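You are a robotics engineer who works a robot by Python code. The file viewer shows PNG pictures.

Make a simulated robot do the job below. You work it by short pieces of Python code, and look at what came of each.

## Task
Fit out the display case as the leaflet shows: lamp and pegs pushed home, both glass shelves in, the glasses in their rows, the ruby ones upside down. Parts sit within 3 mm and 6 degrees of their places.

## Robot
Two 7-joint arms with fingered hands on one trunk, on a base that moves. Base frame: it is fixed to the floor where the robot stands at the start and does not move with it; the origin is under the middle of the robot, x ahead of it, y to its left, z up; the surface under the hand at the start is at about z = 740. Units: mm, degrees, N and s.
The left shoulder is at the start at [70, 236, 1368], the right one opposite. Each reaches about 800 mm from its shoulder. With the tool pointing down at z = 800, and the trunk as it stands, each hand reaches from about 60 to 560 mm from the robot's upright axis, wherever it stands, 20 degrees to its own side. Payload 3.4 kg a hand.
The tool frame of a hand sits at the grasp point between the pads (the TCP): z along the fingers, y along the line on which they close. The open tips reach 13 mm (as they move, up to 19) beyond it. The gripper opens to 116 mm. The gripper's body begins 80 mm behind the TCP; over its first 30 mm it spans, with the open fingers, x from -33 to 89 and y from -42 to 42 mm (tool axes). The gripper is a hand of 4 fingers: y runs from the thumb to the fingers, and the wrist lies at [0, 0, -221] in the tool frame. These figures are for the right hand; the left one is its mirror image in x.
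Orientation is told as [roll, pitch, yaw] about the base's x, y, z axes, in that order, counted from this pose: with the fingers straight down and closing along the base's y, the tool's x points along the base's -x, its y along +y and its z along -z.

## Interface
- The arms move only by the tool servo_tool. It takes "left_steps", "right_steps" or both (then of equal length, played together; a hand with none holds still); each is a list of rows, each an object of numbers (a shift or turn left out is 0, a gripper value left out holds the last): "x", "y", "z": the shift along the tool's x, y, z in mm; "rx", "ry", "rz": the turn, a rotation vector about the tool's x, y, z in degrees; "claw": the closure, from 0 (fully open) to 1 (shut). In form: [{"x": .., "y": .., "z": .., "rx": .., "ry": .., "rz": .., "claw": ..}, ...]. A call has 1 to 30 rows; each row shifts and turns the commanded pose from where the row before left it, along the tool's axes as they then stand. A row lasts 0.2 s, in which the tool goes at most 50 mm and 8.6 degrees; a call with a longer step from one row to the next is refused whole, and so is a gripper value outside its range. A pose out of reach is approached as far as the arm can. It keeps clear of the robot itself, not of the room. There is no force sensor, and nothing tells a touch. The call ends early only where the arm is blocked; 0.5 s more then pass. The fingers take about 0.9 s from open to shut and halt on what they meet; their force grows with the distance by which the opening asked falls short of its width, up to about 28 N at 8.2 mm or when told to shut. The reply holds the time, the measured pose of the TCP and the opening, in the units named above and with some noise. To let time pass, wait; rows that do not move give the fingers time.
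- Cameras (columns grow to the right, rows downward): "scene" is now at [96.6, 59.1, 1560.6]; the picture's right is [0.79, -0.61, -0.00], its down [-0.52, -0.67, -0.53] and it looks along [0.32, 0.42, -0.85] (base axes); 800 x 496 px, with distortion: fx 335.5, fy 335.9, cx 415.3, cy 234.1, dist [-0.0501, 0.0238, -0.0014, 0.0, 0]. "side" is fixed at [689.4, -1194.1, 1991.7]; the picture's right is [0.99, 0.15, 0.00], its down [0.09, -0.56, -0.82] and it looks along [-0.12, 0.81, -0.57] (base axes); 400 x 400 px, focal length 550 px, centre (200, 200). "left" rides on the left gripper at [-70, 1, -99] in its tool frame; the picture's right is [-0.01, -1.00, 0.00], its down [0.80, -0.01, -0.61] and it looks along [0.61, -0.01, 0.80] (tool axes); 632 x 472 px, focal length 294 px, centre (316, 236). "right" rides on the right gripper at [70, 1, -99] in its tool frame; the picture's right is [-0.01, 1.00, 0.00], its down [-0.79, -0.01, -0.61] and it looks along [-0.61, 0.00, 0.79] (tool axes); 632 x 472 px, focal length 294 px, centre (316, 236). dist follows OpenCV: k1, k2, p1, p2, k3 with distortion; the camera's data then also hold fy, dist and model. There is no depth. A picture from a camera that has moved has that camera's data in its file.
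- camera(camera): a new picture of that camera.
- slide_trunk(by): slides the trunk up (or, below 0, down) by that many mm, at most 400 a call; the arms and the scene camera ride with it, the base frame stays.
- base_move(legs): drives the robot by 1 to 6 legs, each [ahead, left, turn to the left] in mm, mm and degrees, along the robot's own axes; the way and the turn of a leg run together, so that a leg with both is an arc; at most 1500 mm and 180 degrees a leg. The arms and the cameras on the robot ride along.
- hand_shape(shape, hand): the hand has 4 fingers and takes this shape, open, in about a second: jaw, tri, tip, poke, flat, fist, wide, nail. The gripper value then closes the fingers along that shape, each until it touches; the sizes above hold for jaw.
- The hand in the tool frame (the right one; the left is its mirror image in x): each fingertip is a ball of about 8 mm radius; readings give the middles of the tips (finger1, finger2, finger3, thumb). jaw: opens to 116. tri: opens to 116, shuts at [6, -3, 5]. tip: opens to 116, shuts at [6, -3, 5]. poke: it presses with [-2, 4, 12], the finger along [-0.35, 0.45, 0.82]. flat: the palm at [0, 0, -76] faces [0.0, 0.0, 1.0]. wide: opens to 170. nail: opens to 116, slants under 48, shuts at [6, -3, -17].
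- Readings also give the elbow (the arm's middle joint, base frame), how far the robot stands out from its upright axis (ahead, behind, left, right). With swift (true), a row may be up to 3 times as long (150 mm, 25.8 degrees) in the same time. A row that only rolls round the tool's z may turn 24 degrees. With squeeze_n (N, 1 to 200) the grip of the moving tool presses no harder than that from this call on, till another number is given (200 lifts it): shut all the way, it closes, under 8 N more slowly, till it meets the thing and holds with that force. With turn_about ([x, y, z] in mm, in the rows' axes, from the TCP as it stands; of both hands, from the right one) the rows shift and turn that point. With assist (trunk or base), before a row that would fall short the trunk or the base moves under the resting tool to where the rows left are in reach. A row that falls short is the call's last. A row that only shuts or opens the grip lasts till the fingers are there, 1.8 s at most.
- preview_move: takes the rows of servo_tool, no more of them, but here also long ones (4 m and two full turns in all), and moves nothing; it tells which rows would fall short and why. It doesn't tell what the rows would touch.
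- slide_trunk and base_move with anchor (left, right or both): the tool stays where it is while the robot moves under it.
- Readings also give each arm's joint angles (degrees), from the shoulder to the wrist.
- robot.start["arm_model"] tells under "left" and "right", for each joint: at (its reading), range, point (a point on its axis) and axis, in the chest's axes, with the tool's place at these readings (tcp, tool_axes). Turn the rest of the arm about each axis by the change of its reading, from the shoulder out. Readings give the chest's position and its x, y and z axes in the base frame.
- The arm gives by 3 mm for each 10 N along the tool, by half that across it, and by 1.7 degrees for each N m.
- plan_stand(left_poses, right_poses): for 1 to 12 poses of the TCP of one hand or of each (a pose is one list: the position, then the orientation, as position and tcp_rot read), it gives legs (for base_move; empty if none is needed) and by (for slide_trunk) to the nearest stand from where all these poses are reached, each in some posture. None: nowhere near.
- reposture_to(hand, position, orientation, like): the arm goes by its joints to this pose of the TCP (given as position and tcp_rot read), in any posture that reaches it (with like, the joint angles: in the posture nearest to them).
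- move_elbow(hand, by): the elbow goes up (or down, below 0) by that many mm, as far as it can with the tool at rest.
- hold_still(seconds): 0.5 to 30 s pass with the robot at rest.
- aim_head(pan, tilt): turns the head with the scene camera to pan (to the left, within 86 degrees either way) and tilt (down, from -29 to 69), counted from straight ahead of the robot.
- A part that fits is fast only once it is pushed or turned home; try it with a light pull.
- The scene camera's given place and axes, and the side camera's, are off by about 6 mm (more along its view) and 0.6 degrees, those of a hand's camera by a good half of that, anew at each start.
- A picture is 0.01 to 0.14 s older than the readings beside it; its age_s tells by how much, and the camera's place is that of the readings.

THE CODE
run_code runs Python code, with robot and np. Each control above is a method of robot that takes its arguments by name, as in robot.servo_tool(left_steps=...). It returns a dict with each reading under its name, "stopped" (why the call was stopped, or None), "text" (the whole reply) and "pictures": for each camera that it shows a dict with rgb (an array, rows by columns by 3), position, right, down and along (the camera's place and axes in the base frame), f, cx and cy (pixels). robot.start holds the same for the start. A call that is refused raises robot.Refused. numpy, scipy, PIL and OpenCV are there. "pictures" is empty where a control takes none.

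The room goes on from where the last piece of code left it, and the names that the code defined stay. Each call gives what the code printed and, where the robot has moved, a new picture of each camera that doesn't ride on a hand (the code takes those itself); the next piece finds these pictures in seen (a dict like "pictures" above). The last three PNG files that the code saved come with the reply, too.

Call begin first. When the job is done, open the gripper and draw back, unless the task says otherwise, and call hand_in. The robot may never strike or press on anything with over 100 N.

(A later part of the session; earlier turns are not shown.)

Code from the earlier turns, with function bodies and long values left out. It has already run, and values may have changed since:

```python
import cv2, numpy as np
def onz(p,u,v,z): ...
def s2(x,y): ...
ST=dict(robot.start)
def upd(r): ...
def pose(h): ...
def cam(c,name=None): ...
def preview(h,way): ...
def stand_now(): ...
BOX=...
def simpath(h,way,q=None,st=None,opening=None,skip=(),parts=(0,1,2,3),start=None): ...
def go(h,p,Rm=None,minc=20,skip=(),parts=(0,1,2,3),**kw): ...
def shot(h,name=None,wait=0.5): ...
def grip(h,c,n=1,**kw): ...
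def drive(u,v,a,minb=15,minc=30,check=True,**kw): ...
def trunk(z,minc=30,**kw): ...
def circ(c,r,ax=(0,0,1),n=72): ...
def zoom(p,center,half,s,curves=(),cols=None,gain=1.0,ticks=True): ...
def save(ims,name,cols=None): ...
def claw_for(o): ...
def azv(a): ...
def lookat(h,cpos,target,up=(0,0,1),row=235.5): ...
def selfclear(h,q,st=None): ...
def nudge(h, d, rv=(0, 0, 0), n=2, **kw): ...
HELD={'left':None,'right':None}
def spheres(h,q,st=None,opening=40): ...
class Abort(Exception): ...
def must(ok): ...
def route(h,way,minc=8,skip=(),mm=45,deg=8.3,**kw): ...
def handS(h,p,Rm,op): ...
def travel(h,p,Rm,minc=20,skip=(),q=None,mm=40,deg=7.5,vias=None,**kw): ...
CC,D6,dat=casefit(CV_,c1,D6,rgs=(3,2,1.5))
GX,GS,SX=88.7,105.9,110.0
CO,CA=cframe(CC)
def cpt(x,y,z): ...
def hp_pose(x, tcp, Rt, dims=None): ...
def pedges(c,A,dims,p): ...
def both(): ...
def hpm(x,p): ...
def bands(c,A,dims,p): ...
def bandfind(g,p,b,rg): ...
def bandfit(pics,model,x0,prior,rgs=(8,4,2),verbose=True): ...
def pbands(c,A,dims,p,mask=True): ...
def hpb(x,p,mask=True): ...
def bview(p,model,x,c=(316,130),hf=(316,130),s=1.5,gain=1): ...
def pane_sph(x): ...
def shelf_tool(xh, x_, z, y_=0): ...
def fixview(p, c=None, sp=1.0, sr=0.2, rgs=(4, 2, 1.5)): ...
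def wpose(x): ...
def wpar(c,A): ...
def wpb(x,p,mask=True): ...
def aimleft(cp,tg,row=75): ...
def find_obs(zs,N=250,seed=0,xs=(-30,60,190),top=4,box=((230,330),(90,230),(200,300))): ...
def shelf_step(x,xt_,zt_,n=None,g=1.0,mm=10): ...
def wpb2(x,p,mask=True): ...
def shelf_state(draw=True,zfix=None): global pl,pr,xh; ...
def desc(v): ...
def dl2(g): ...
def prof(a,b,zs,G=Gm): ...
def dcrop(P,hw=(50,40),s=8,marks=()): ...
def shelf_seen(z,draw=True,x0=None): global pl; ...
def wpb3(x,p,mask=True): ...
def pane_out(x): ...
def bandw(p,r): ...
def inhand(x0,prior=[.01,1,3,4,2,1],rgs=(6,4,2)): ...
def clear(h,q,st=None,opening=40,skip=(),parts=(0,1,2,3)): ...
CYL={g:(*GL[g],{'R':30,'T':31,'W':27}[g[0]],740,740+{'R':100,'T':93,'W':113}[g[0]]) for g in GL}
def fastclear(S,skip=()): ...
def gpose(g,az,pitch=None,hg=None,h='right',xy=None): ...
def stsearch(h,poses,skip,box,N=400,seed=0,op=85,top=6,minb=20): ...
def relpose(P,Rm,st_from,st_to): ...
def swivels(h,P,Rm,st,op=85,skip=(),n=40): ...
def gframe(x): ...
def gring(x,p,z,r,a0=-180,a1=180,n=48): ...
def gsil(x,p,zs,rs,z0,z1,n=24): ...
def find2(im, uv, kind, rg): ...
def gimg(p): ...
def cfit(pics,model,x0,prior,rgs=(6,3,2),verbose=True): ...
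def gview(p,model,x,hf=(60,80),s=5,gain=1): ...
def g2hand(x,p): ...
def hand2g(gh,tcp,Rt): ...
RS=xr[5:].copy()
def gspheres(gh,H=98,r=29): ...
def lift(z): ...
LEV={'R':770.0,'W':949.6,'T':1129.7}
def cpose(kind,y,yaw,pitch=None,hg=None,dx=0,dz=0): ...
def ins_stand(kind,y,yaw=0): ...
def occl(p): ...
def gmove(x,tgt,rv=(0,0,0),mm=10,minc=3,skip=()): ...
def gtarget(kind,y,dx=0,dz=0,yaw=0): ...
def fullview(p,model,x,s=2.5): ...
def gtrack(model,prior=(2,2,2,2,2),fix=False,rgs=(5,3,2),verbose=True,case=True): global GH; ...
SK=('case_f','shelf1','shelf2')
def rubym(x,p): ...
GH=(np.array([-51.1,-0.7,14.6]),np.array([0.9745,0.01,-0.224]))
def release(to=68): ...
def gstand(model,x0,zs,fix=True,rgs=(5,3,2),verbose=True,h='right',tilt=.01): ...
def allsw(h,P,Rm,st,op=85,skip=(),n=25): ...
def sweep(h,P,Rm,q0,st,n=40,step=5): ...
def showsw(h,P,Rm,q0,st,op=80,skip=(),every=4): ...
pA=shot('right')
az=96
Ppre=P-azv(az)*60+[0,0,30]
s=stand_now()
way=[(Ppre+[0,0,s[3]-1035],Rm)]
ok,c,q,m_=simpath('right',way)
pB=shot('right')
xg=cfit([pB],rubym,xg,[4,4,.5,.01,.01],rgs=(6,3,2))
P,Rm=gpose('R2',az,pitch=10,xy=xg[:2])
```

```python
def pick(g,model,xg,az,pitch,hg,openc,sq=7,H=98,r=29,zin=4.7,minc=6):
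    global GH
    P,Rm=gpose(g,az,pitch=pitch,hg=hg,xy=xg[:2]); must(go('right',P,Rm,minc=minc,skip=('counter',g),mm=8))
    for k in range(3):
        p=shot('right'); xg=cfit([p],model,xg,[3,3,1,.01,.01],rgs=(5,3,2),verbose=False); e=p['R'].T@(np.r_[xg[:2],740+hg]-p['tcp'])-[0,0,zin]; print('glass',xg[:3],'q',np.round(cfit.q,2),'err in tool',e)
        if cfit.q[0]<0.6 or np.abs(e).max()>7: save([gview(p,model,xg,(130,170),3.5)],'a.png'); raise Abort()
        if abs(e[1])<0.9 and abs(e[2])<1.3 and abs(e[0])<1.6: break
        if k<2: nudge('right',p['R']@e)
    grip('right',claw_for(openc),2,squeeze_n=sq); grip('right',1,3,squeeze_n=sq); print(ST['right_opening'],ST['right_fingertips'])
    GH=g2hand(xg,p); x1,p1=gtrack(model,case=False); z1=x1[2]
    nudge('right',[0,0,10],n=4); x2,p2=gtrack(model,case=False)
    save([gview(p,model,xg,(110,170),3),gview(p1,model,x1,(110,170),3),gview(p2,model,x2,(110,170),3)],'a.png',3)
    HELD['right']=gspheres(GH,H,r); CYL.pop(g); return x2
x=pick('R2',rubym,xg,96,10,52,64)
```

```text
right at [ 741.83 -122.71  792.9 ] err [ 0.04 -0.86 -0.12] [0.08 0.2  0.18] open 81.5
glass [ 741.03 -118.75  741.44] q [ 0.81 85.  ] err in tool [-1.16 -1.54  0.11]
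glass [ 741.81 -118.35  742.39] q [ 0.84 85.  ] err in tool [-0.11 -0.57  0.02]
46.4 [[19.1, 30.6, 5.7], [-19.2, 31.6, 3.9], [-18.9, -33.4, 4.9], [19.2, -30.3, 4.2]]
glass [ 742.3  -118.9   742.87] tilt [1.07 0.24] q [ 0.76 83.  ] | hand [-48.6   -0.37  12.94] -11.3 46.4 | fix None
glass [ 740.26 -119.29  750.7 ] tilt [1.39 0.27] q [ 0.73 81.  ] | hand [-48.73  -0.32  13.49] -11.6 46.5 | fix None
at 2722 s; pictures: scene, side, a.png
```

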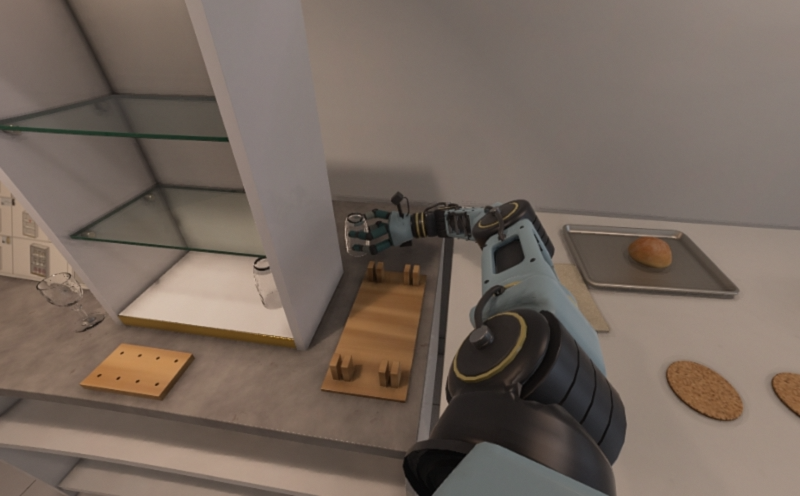

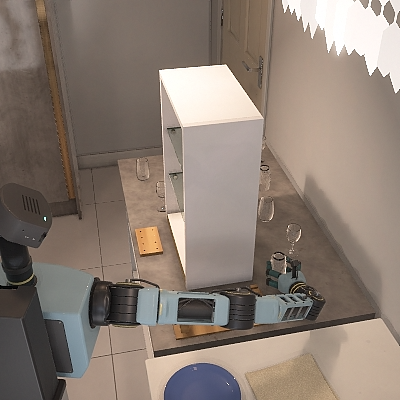

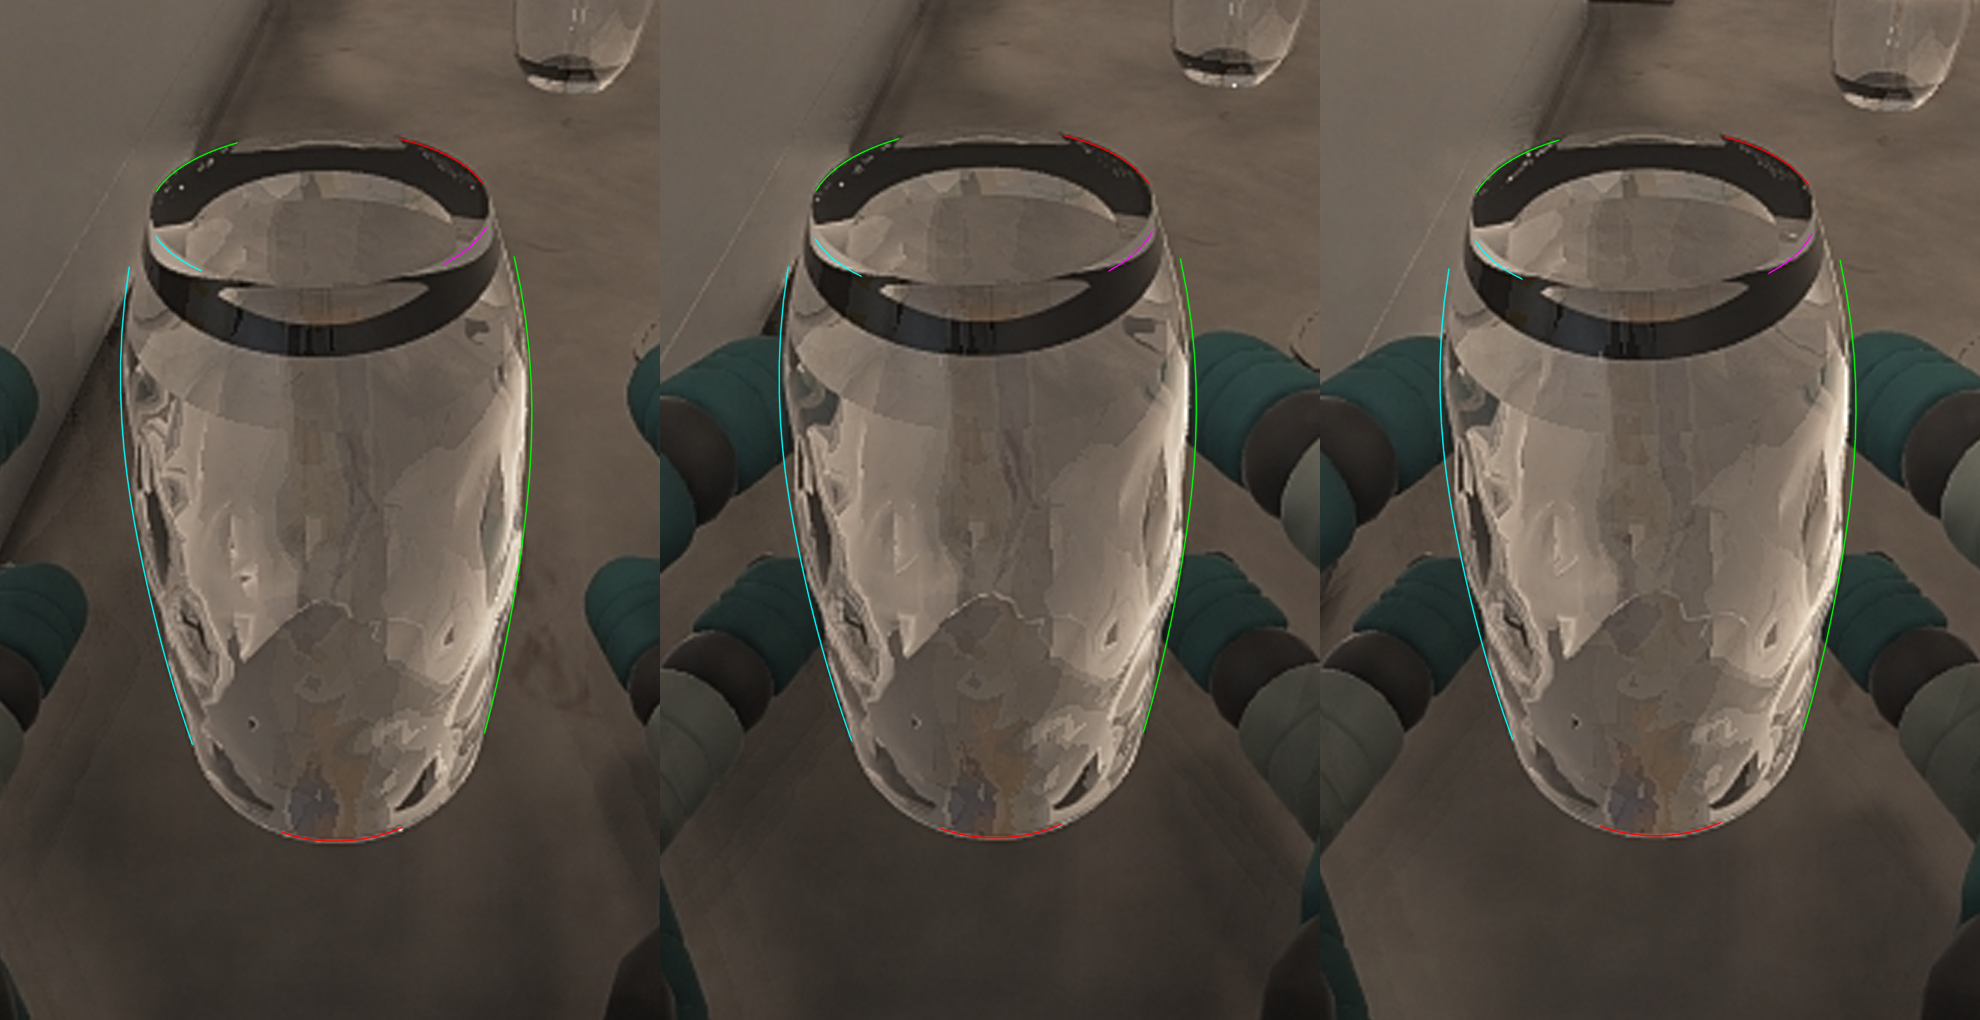

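```python
p0,R0_=pose('right'); must(route('right',[(p0-azv(96)*20+[0,0,25],R0_),(p0-azv(92)*85+[0,0,45],R0_)],mm=12,skip=('counter',)))
lift(1200); s=stand_now(); must(drive(-420,s[1]-15,s[2],minb=10)); x,p=gtrack(rubym,case=False)
must(drive(-430,s[1]-15,0)); lift(1293)
y_=0; yaw=0; stI=ins_stand('R',y_,yaw); Pp,Rp=cpose('R',y_,yaw,pitch=11,hg=52,dx=-180,dz=25); Pf,Rf=cpose('R',y_,yaw,hg=52)
s=stand_now(); P1,R1_=relpose(Pp,Rp,stI,s); ok,c,q,m_=simpath('right',[(P1,R1_)]); print(stI,ok,c,np.round(q),m_,selfclear('right',q),preview('right',[(P1,R1_)])[:40],np.round(ST['right_joint angles']))
```

```text
chest 1198.0 None
base [-416.34 -432.11   72.8 ]
glass [ 336.17 -223.58  962.76] tilt [ 0.79 -0.07] q [ 0.78 80.  ] | hand [-48.97   0.02  13.1 ] -10.9 46.2 | fix None
base [-430.22 -435.37    1.2 ]
chest 1293.0 None
(-80, np.float64(399.7951789068358), 0, 1293) True (233.1, 'table', 3) [  33.   59. -108.   95.  114.   71.   53.] 26.665847560312216 211.88344063612465 every row is in reach
right fingertips a [ 42.  95. -88.  51.  34.  73. 150.]
at 2736 s; pictures: scene, side
```

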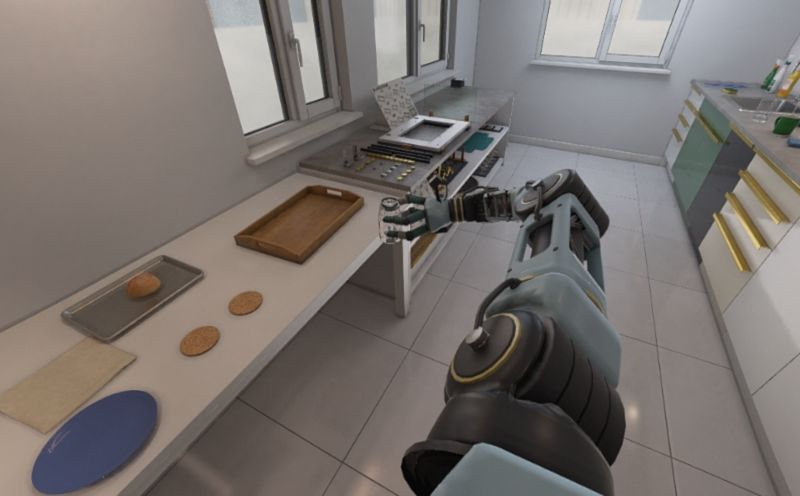

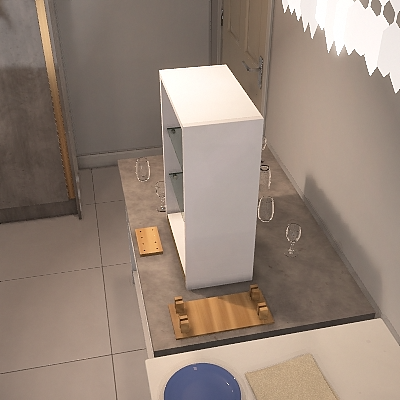

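```python
ps=cam('scene')
for uv in((717,335),(760,440),(680,235)): print(np.round(onz(ps,*uv,0)))
must(route('right',[(P1,R1_)],mm=25,deg=4)); print(np.round(ST['right_joint angles']),ST['right_elbow'])
upd(robot.move_elbow(hand='right',by=-120)); print(np.round(ST['right_joint angles']),ST['right_elbow'],pose('right')[0]-P1)
x,p=gtrack(rubym,case=False)
```

```text
[-1343. -2318.     0.]
[-1375. -1735.     0.]
[-1299. -3377.     0.]
[  32.   59. -105.   96.  113.   70.   52.] [63.8, -928.5, 1145.8]
[-31.  25.  -8.  95.  49.  21.  64.] [-150.7, -895.3, 1064.4] [0.77 0.04 0.74]
glass [  10.39 -730.73  799.65] tilt [ 0.25 -0.5 ] q [ 0.72 81.  ] | hand [-48.74  -0.77  13.41] -11.4 45.7 | fix None
at 2744 s; pictures: scene, side
```

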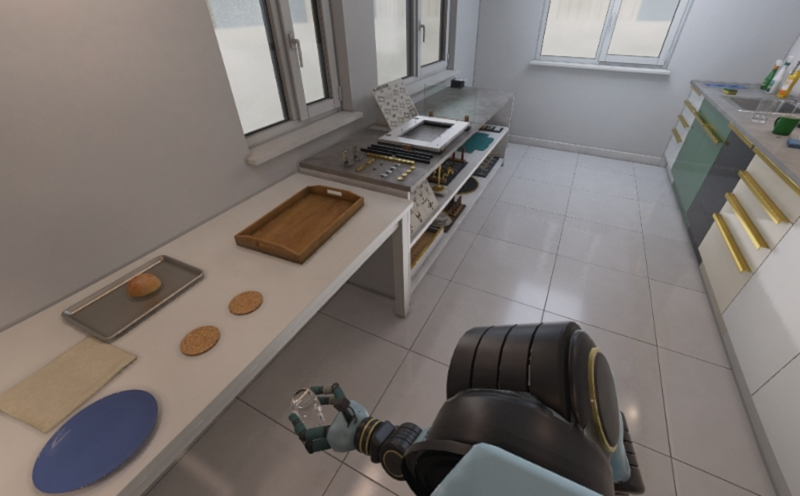

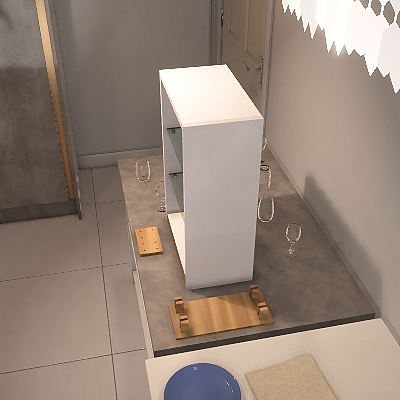

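```python
BOX['kitchen']=((-2000,-4000,0),(-1230,600,1000)); ZOFF={'R':2.4}
def gtarget(kind,y,dx=0,dz=0,yaw=0): return cpt(GX,y,LEV[kind]+ZOFF[kind]+dz)+azv(CC[2]+yaw)*dx
def bring(kind,model,y,yaw,maxpitch):
    x,p=gtrack(model,fix=True); z=pose('right')[1][:,2]; pit=-np.degrees(np.arcsin(z[2])); azc=np.degrees(np.arctan2(z[1],z[0]))
    gmove(x,gtarget(kind,y,-140,12,yaw),rv=(-x[3],min(-x[4],maxpitch-pit),CC[2]+yaw-azc)); x,p=gtrack(model,fix=True,rgs=(4,2))
    print('clear',gmove(x,gtarget(kind,y,-45,8,yaw))); x,p=gtrack(model,rgs=(4,2))
    print('clear',gmove(x,gtarget(kind,y,0,5,yaw),skip=[{'R':'case_f','W':'shelf1','T':'shelf2'}[kind]])); x,p=gtrack(model,rgs=(3,2))
    save([fullview(p,model,x)],'a.png'); return x
def setdown(kind,model,y,x,name,r,H,off=(0,0),openr=68):
    T=lambda dz:gtarget(kind,y,0,dz)+CA@[off[0],off[1],0]
    for k in range(3):
        if k and np.linalg.norm((x[:3]-T(0))[:2])<0.9: break
        gmove(x,T(2.5),skip=SK); x,p=gtrack(model,rgs=(3,2))
    nudge('right',[0,0,T(-1.5)[2]-x[2]],n=3); x,p=gtrack(model,rgs=(3,2))
    if x[2]>T(1.0)[2] or x[2]<T(-1.2)[2]:
        z=x[2]; nudge('right',[0,0,-2],n=2); x,p=gtrack(model,rgs=(3,2))
        if z-x[2]>1.2: print('still descending'); raise Abort()
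    print('open',release(openr)); CYL[name]=(*x[:2],r,LEV[kind],LEV[kind]+H)
    x1,p1=gstand(model,x,x[2],fix=False); save([fullview(p1,model,x1)],'a.png'); return x1
upd(robot.aim_head(pan=-25,tilt=55))
must(drive(-300,stI[1],0)); must(drive(stI[0],stI[1],0,minc=20))
x=bring('R',rubym,0,0,11.5)
```

```text
base [-308.06  405.37    1.2 ]
base [-67.29 397.88  -0.3 ]
glass [-78.76  -2.55 800.31] tilt [ 0.42 -0.02] q [ 0.82 74.  ] | hand [-48.78  -0.87  13.45] -11.1 46.1 | fix (array([ 0.2,  0. ,  1. ,  0. ,  0.1, -0. ]), 120, 0.02)
glass [-50.72  -0.38 784.1 ] tilt [ 0.13 -0.08] q [ 0.8 80. ] | hand [-48.75  -1.12  13.45] -11.3 46.1 | fix (array([-0.2,  0.1,  0.5,  0. ,  0.2, -0.1]), 99, 0.01)
clear (6.1, 'case_f', 3)
glass [ 43.64   1.58 781.46] tilt [ 0.19 -0.16] q [ 0.77 77.  ] | hand [-48.75  -1.25  13.14] -11.2 46.1 | fix None
clear (10.2, 'shelf1', 2)
glass [ 87.81  -0.9  776.97] tilt [ 0.15 -0.21] q [ 0.79 77.  ] | hand [-48.76  -1.18  13.21] -11.3 46.1 | fix None
at 2760 s; pictures: scene, side, a.png
```

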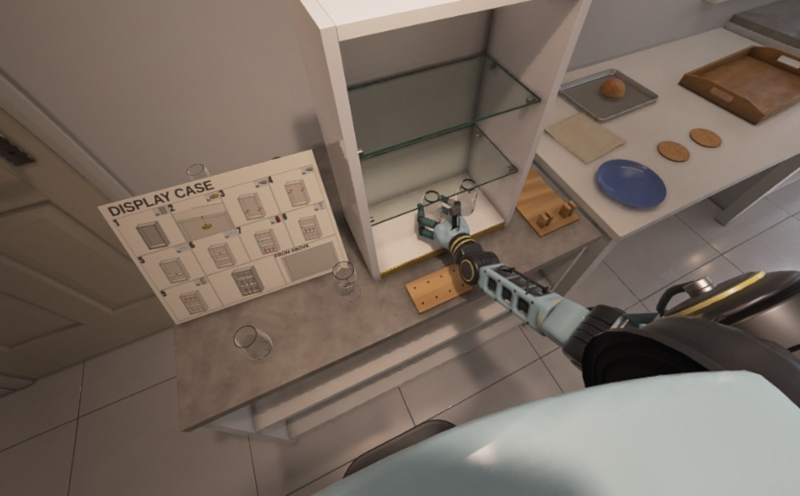

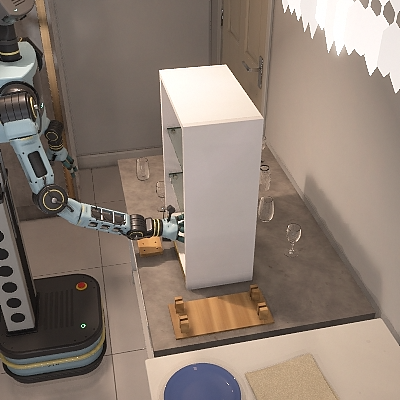

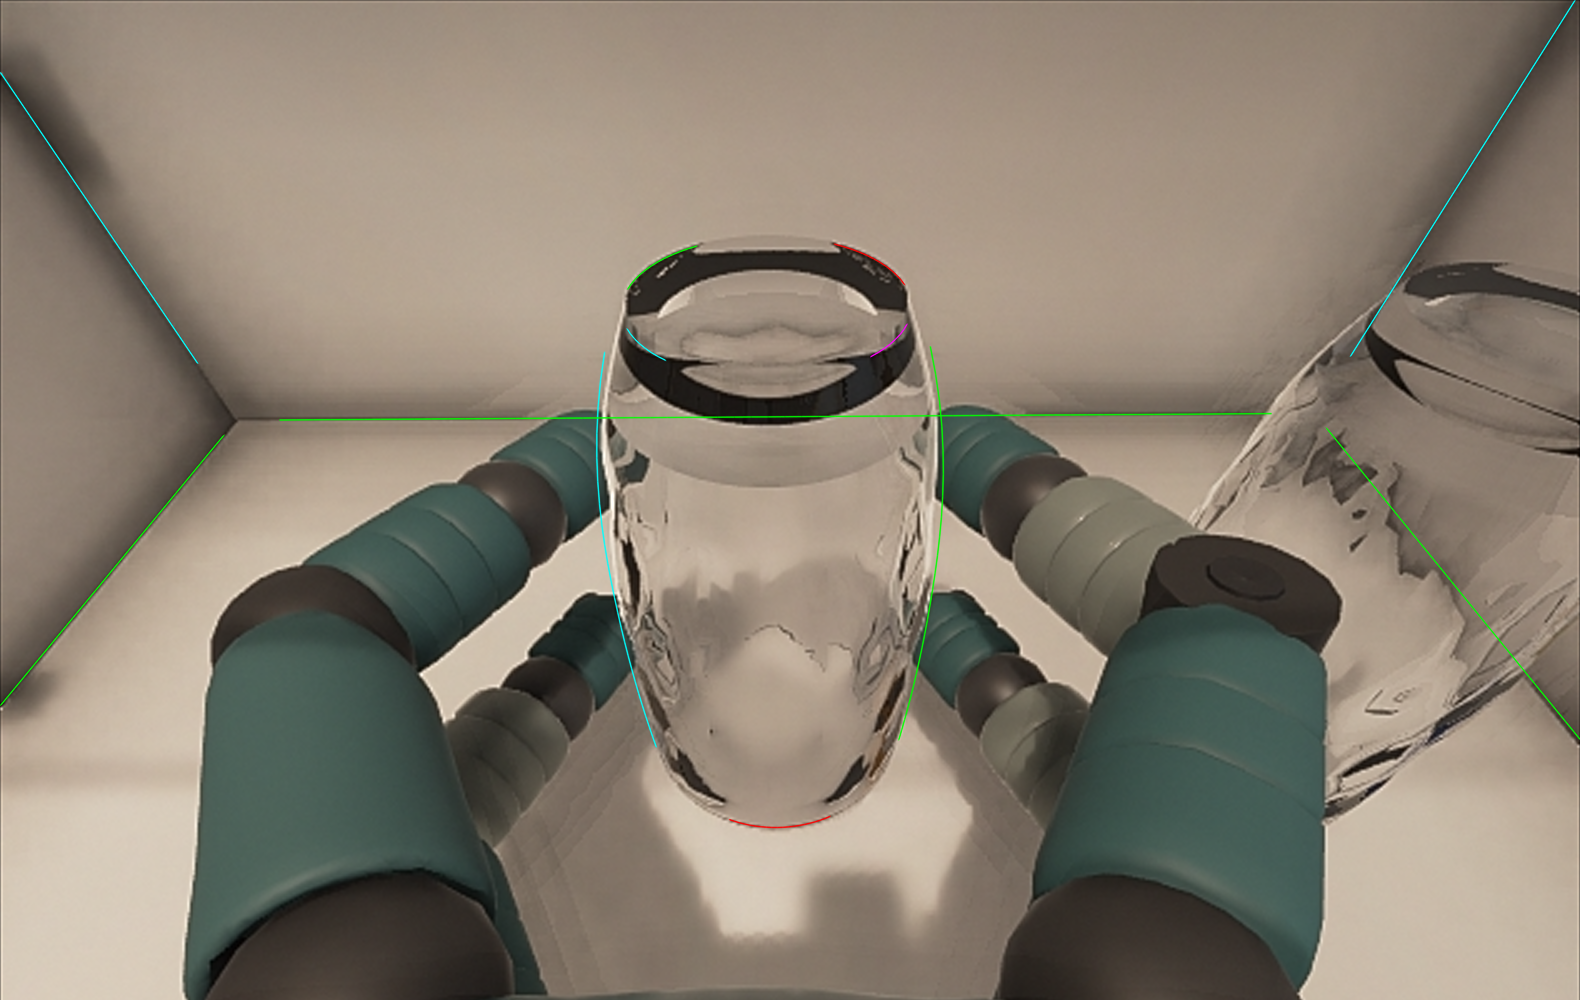

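```python
x=setdown('R',rubym,0,x,'Rb',29,98)
def retreat(yaw,up=8):
    nudge('right',-azv(CC[2]+yaw)*50+[0,0,3],n=6); nudge('right',-azv(CC[2]+yaw)*80+[0,0,up],n=6); grip('right',claw_for(116),3)
retreat(0); x2,p2=gstand(rubym,x,772)
```

```text
glass [ 88.15   0.34 773.78] tilt [ 0.19 -0.32] q [ 0.74 78.  ] | hand [-48.72  -1.2   13.24] -11.4 46.1 | fix None
glass [ 88.45   0.57 772.04] tilt [ 0.06 -0.67] q [ 0.78 77.  ] | hand [-48.48  -1.03  13.41] -11.6 45.6 | fix None
open 67.2
stands [ 89.66   0.68 771.38] q [ 0.76 85.  ] | fix None cam [445.  93. 912.]
stands [ 92.9    0.59 770.82] q [ 0.87 70.  ] | fix (array([-0.74,  0.16,  0.15,  0.02,  0.07,  0.01]), 120, 0.04) cam [315.  90. 923.]
at 2771 s; pictures: scene, side, a.png
```

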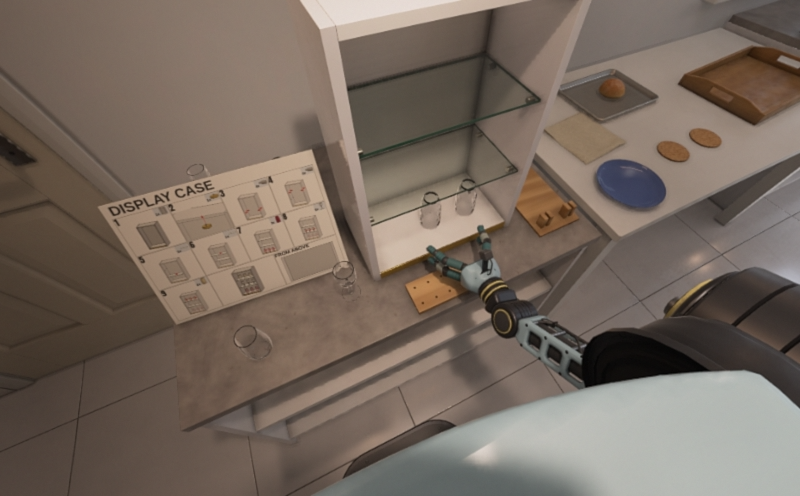

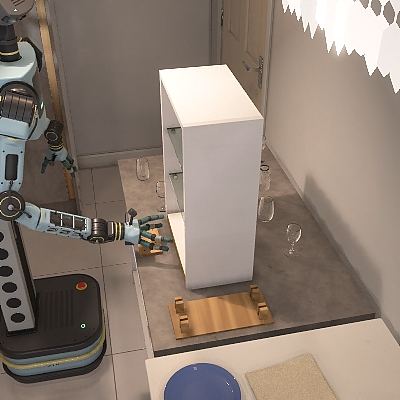

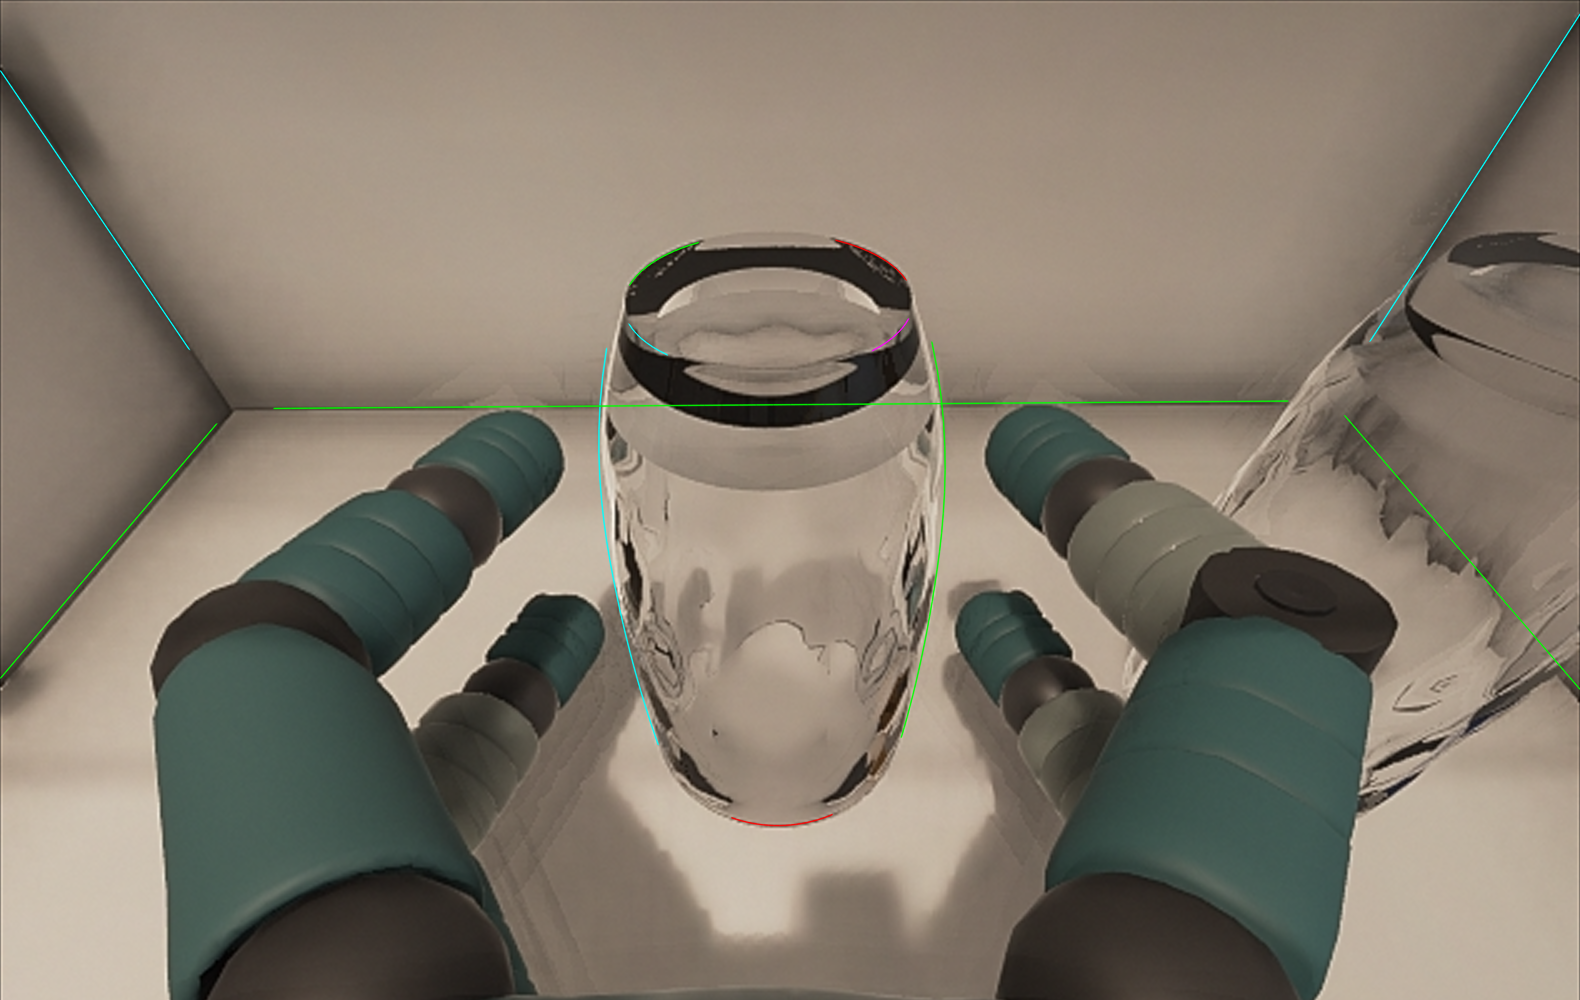

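```python
def view_from(cp,tg,row=130,minc=15):
    pp,Rm=lookat('right',np.array(cp,float),np.array(tg,float),(0,0,1),row)
    if not travel('right',pp,Rm,minc=minc): return None
    p=shot('right'); p['other']=occl(p); q=fixview(p); print(np.round(q['position']),np.round(q['fix'][0],2),q['fix'][1:],np.round(ST['right_joint angles'])); return q
VR=[p2]
VR.append(view_from((300,-70,905),(532,50,815)))
must(drive(-110,400,0)); must(drive(-110,660,0))
VR.append(view_from((300,260,905),(532,50,815)))
VR=[v for v in VR if v]
def tri(model,shape,nm,views,zs,pr=1.0):
    x=cfit(views,model,np.r_[CYL[nm][:2],zs,0,0,shape],[4,4,2,.01,.01]+[pr]*len(shape),rgs=(5,3,2),verbose=False); print(nm,CA.T@(x[:3]-CO),np.round(cfit.q,2),'dshape',x[5:]-shape); return x
xa=tri(rubym,RS,'Ra',VR,772); xb=tri(rubym,RS,'Rb',VR,772)
save([zoom(p,(316,160),(316,160),2.5,[c[0][c[2]] for x_ in(xa,xb) for c in rubym(x_,p)],ticks=False) for p in VR[1:]],'a.png',1)
```

```text
travel: no route
base [-109.24  399.88   -0.9 ]
base [-112.01  658.91    0.4 ]
[302. 259. 904.] [ 0.91 -0.19 -2.11  0.04 -0.14 -0.05] (164, 0.051996757141414364) [-1.  5.  9. 57. 52. 45. 53.]
Ra [  89.35 -106.2   769.74] [  0.84 158.  ] dshape [ 1.35  0.21  0.16 -0.61  0.13 -0.02  0.09]
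Rb [ 88.81   0.54 771.  ] [  0.78 158.  ] dshape [ 1.47 -1.73  0.02 -0.69 -0.35 -0.46 -0.41]
at 2777 s; pictures: scene, side, a.png
```

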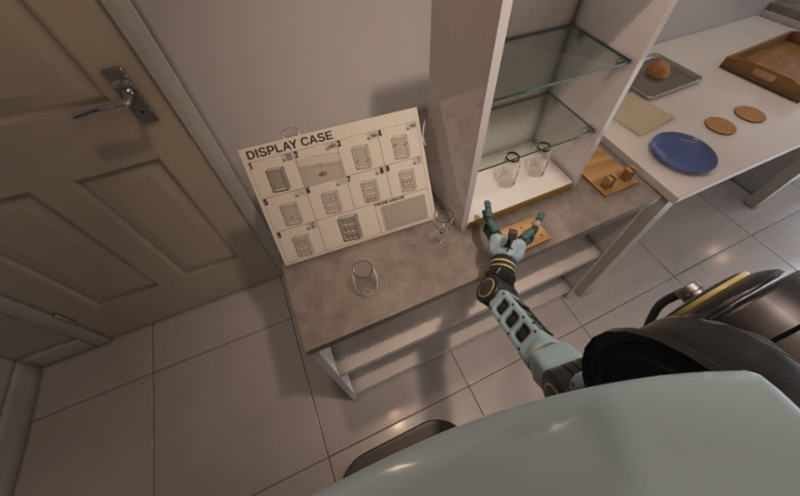

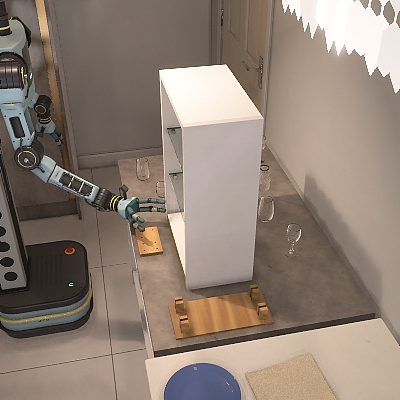

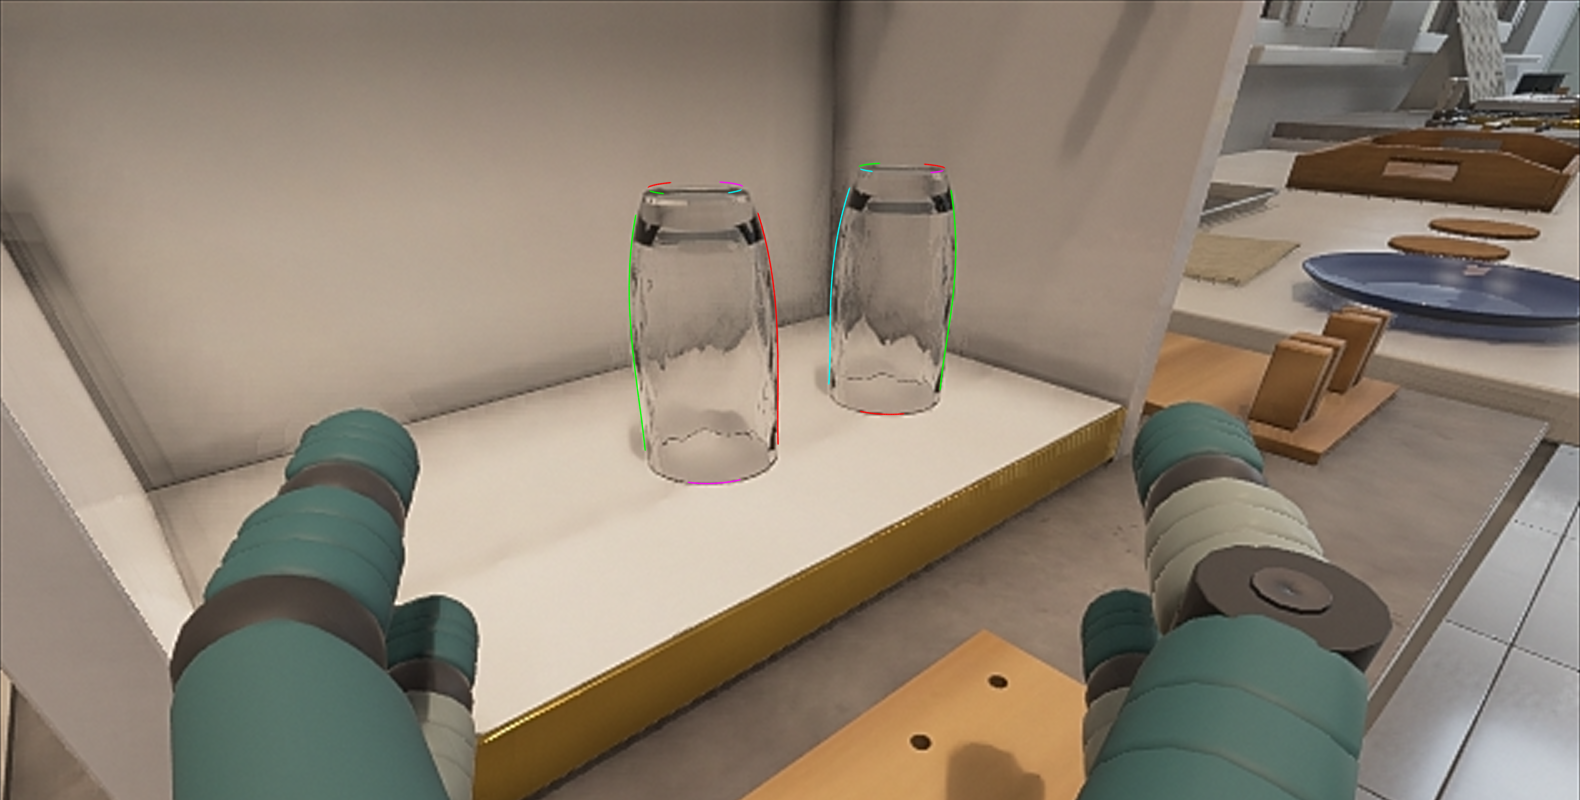

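```python
PLACED={'Ra':(89.35,-106.2),'Rb':(88.8,0.5)}; CYL['Ra']=(*xa[:2],29,770,868); CYL['Rb']=(*xb[:2],29,770,868)
must(drive(-330,660,0))
upd(robot.aim_head(pan=35,tilt=40)); s1=cam('scene'); upd(robot.aim_head(pan=84,tilt=40)); s2=cam('scene')
save([zoom(s1,(400,248),(400,248),2),zoom(s2,(400,248),(400,248),2)],'a.png',1)
```

```text
NOT DRIVEN (162, 'counter') (29.2, 'block', 2)
Traceback (most recent call last):
  File "code432", line 2, in <module>
    must(drive(-330,660,0))
    ~~~~^^^^^^^^^^^^^^^^^^^
  File "code97", line 4, in must
    if not ok: raise Abort('step not done')
               ^^^^^^^^^^^^^^^^^^^^^^^^^^^^
Abort: step not done
at 2777 s; pictures: none, as the robot has not moved
```

```python
must(drive(-330,660,0,minc=20))
upd(robot.aim_head(pan=35,tilt=40)); s1=cam('scene'); upd(robot.aim_head(pan=84,tilt=40)); s2=cam('scene')
save([zoom(s1,(400,248),(400,248),2),zoom(s2,(400,248),(400,248),2)],'a.png',1)
```

```text
base [-331.64  662.61   -0.1 ]
at 2783 s; pictures: scene, side, a.png
```

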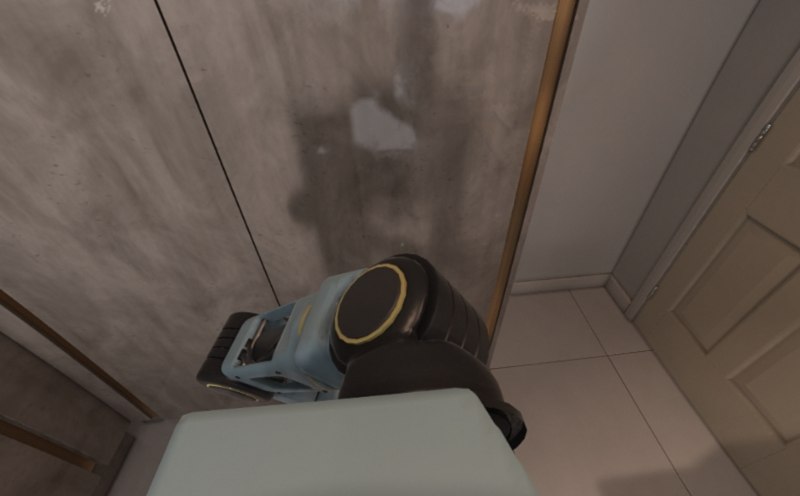

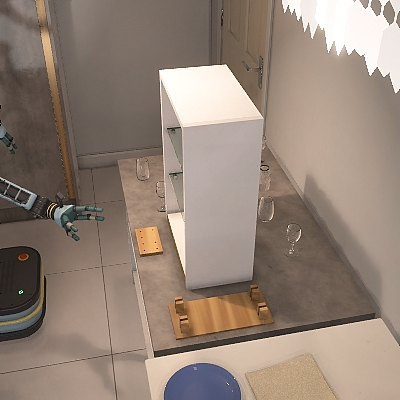

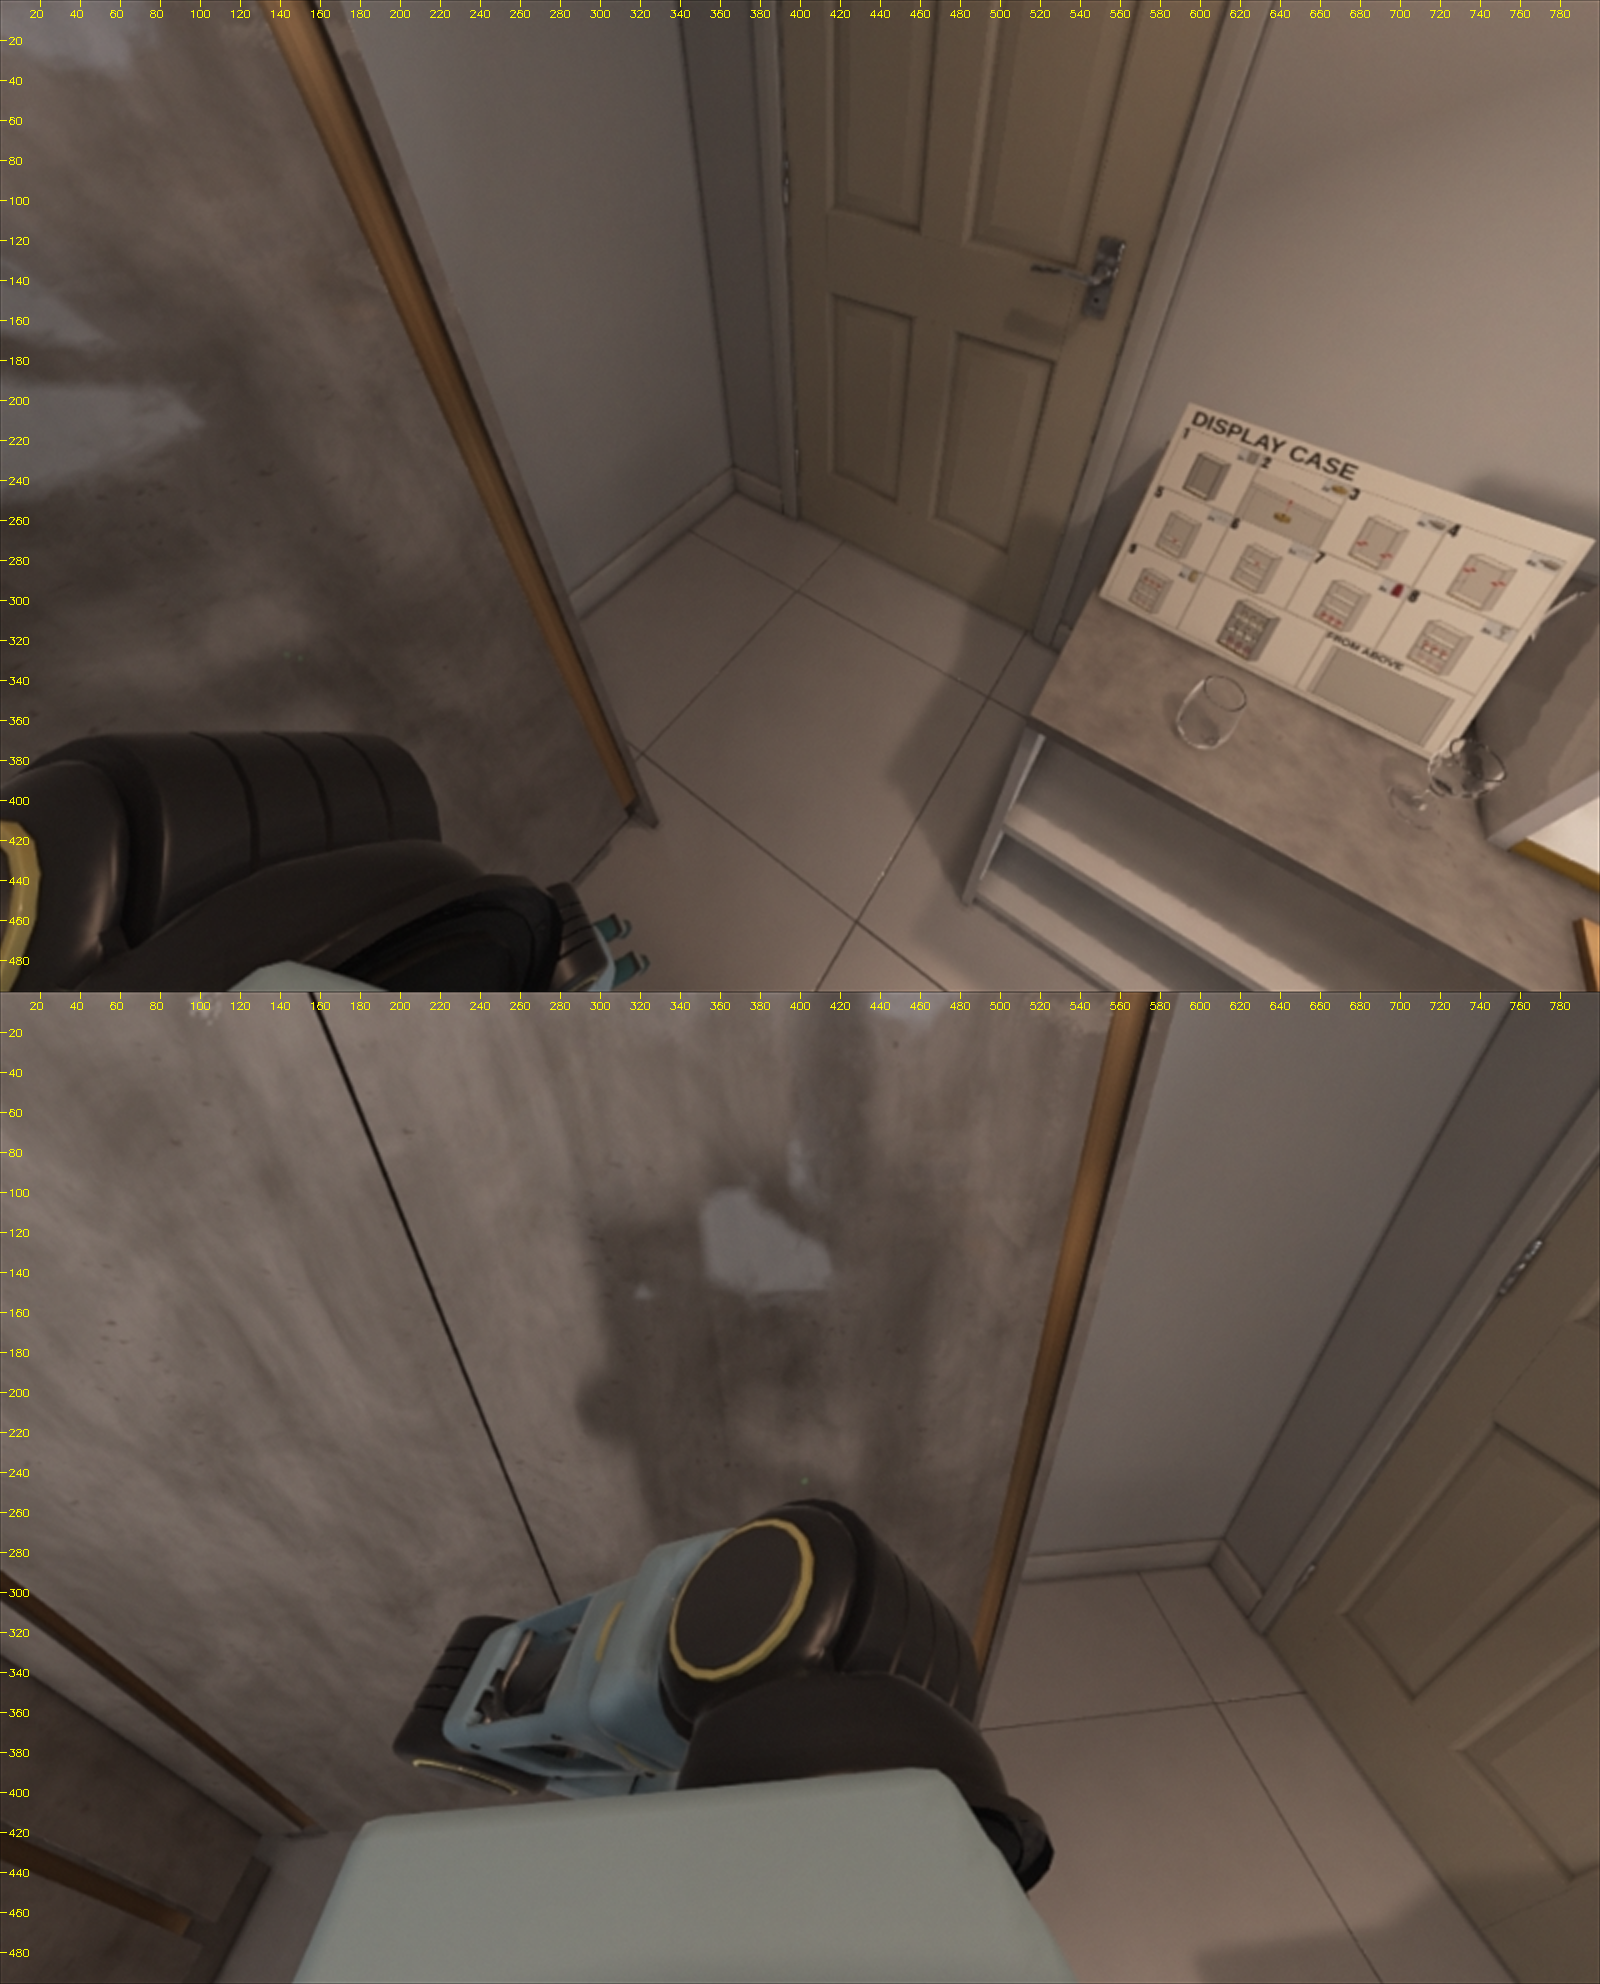

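```python
for nm,p_,uv,z in(('cab corner',s1,(328,412),0),('counter foot',s1,(483,451),0),('counter top',s1,(515,358),740),('room corner',s1,(367,245),0),('door r',s1,(517,319),0),('door l',s1,(395,258),0),('cab l',s2,(160,420),0),('unit',s2,(135,437),0),('unit',s2,(108,495),0),('leaf bl',s1,(549,297),745),('T1 base',s1,(602,367),741),('W1 foot',s1,(707,403),741)): print(nm,np.round(onz(p_,*uv,z)))
print(ST['stands out'],stand_now())
S=spheres('left',ST['left_joint angles'],(0,0,0,1293),116); print('left extents',(S[:,1]+S[:,3]).max(),(S[:,0]-S[:,3]).min(),(S[:,0]+S[:,3]).max())
BOX['wall2']=((-2000,1900,0),(1100,2000,2500))
for g,skip in (('T2',()),('R1',('T2',)),('W2',('T2','R1')),('T3',('T2','R1','W2','W3'))):
    print(g,' '.join('%d:%d%s'%(az,c[0],c[1][:6]) for az in range(-130,-29,10) for c in [fastclear(handS('right',*gpose(g,az),80),skip+(g,'counter'))] if c[0]>0))
```

```text
cab corner [  65. 1364.   -0.]
counter foot [314. 746.   0.]
counter top [291. 756. 740.]
room corner [ 983. 1943.    0.]
door r [994. 881.  -0.]
door l [ 992. 1711.   -0.]
cab l [-1303.  1418.     0.]
unit [-1374.  1360.     0.]
unit [-1365.  1170.     0.]
leaf bl [527. 749. 745.]
T1 base [389. 569. 741.]
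W1 foot [432. 352. 741.]
[546.0, 263.0, 393.0, 532.0] (np.float64(-331.86628230960616), np.float64(662.5844026733505), np.float64(-0.09999999999999787), 1292.6)
left extents 396.34361329532766 -192.10043763000013 187.4297858309711
T2 -120:9W2 -110:18W2 -100:24W2 -90:25W2 -80:21leafri -70:13leafri -60:9leafri -50:5leafba
R1 -80:11W2 -70:25leafri
W2 -100:1wall -90:23wall -80:33wall -70:39wall -60:42wall -50:46leafba -40:30leafba -30:3leafri
T3 -130:2wall -120:34wall -110:54leafba -100:51leafba -90:48leafri -80:9leafri
at 2783 s; pictures: none, as the robot has not moved
```

```python
BOX['cab']=((-1500,1355,0),(90,2300,2200)); BOX['wall']=((985,-3000,0),(1100,3000,2500))
print('wall check',[np.round(onz(pA,*uv,740)) for uv in((387,42),(434,108),(500,192))])
box=((350,720),(990,1150),(-70,30),(1000,1300))
for g,az,skip in(('T2',-95,()),('R1',-70,('T2',)),('W2',-65,('T2','R1')),('T3',-100,('T2','R1','W2'))):
    print(g); P,Rm=gpose(g,az); stsearch('right',[(P,Rm),(P-azv(az)*65+[0,0,30],Rm)],skip+(g,),box,N=150,top=4,minb=25)
```

```text
wall check [array([988., 726., 740.]), array([990., 288., 740.]), array([1000.,   32.,  740.])]
T2
[553, 1104, -10, 1163] [-18.  -1. -10. 101.  98.  93.   7.] ((54.1, 'leaf2', 1), 15, (188.8, 'wall', 3))
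[356, 1145, -8, 1166] [ 27.   3. -15.  50. 112.  94.  15.] ((49.8, 'leaf3', 1), 13, (123.5, 'cab', 0))
[643, 1075, -13, 1278] [-24.  -9.  -5.  81.  87.  84.  32.] ((64.6, 'leaf4', 1), 8, (83.5, 'wall', 3))
[564, 1101, -3, 1285] [ -15.    3.   -8.   74.  -75.  -93. -148.] ((38.1, 'leaf4', 1), 15, (215.9, 'wall', 3))
R1
[430, 1127, 10, 1048] [ 68.   6. 113.  93.  35. -27. -18.] ((14.7, 'leafrib', 1), 17, (95.2, 'cab', 0))
[475, 1087, 8, 1023] [ 84.   1. 121. 111.  33. -40. -28.] ((15.0, 'handle', 0), 12, (150.9, 'cab', 0))
[492, 1133, 27, 1164] [  6.   9. 105.  76.  50.  -8.  30.] ((5.3, 'leafrib', 1), 21, (76.5, 'cab', 0))
[476, 1092, -10, 1116] [ 63. -20. 109.  86.  69. -23. -48.] ((15.9, 'leafrib', 1), 1, (255.5, 'cab', 0))
W2
[564, 1101, -3, 1285] [ -15.   -7.   12.   74. -116.  -57. -142.] ((52.0, 'leaf4', 1), 8, (215.9, 'wall', 3))
[591, 1122, -2, 1125] [-33. -11.  13. 120.  87.  46.   5.] ((72.9, 'counter', 1), 6, (194.6, 'wall', 3))
[654, 1051, -13, 1295] [-24. -14.   5.  76.  50.  58.  45.] ((48.3, 'leaf4', 1), 3, (72.5, 'wall', 3))
[534, 1092, -33, 1041] [ -3. -19. -18. 101. -93. -48. 159.] ((61.8, 'counter', 1), 2, (106.3, 'wall', 3))
T3
[605, 1107, 18, 1093] [  9.  38. 111.  50.  90.  13. -20.] ((39.1, 'wall', 0), 30, (229.8, 'cab', 0))
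[561, 1088, 27, 1049] [-35.  93. -84.  57.  50. -35. -95.] ((30.6, 'wall', 0), 31, (147.6, 'cab', 0))
[609, 1070, 13, 1113] [   6.   91.  -92.   64. -152.   56.   74.] ((53.1, 'leaf4', 0), 10, (258.6, 'cab', 0))
[609, 1049, 10, 1176] [  44.   75. -139.   55.   36.  -57. -101.] ((64.8, 'leaf4', 1), 6, (248.8, 'wall', 3))
at 2783 s; pictures: none, as the robot has not moved
```

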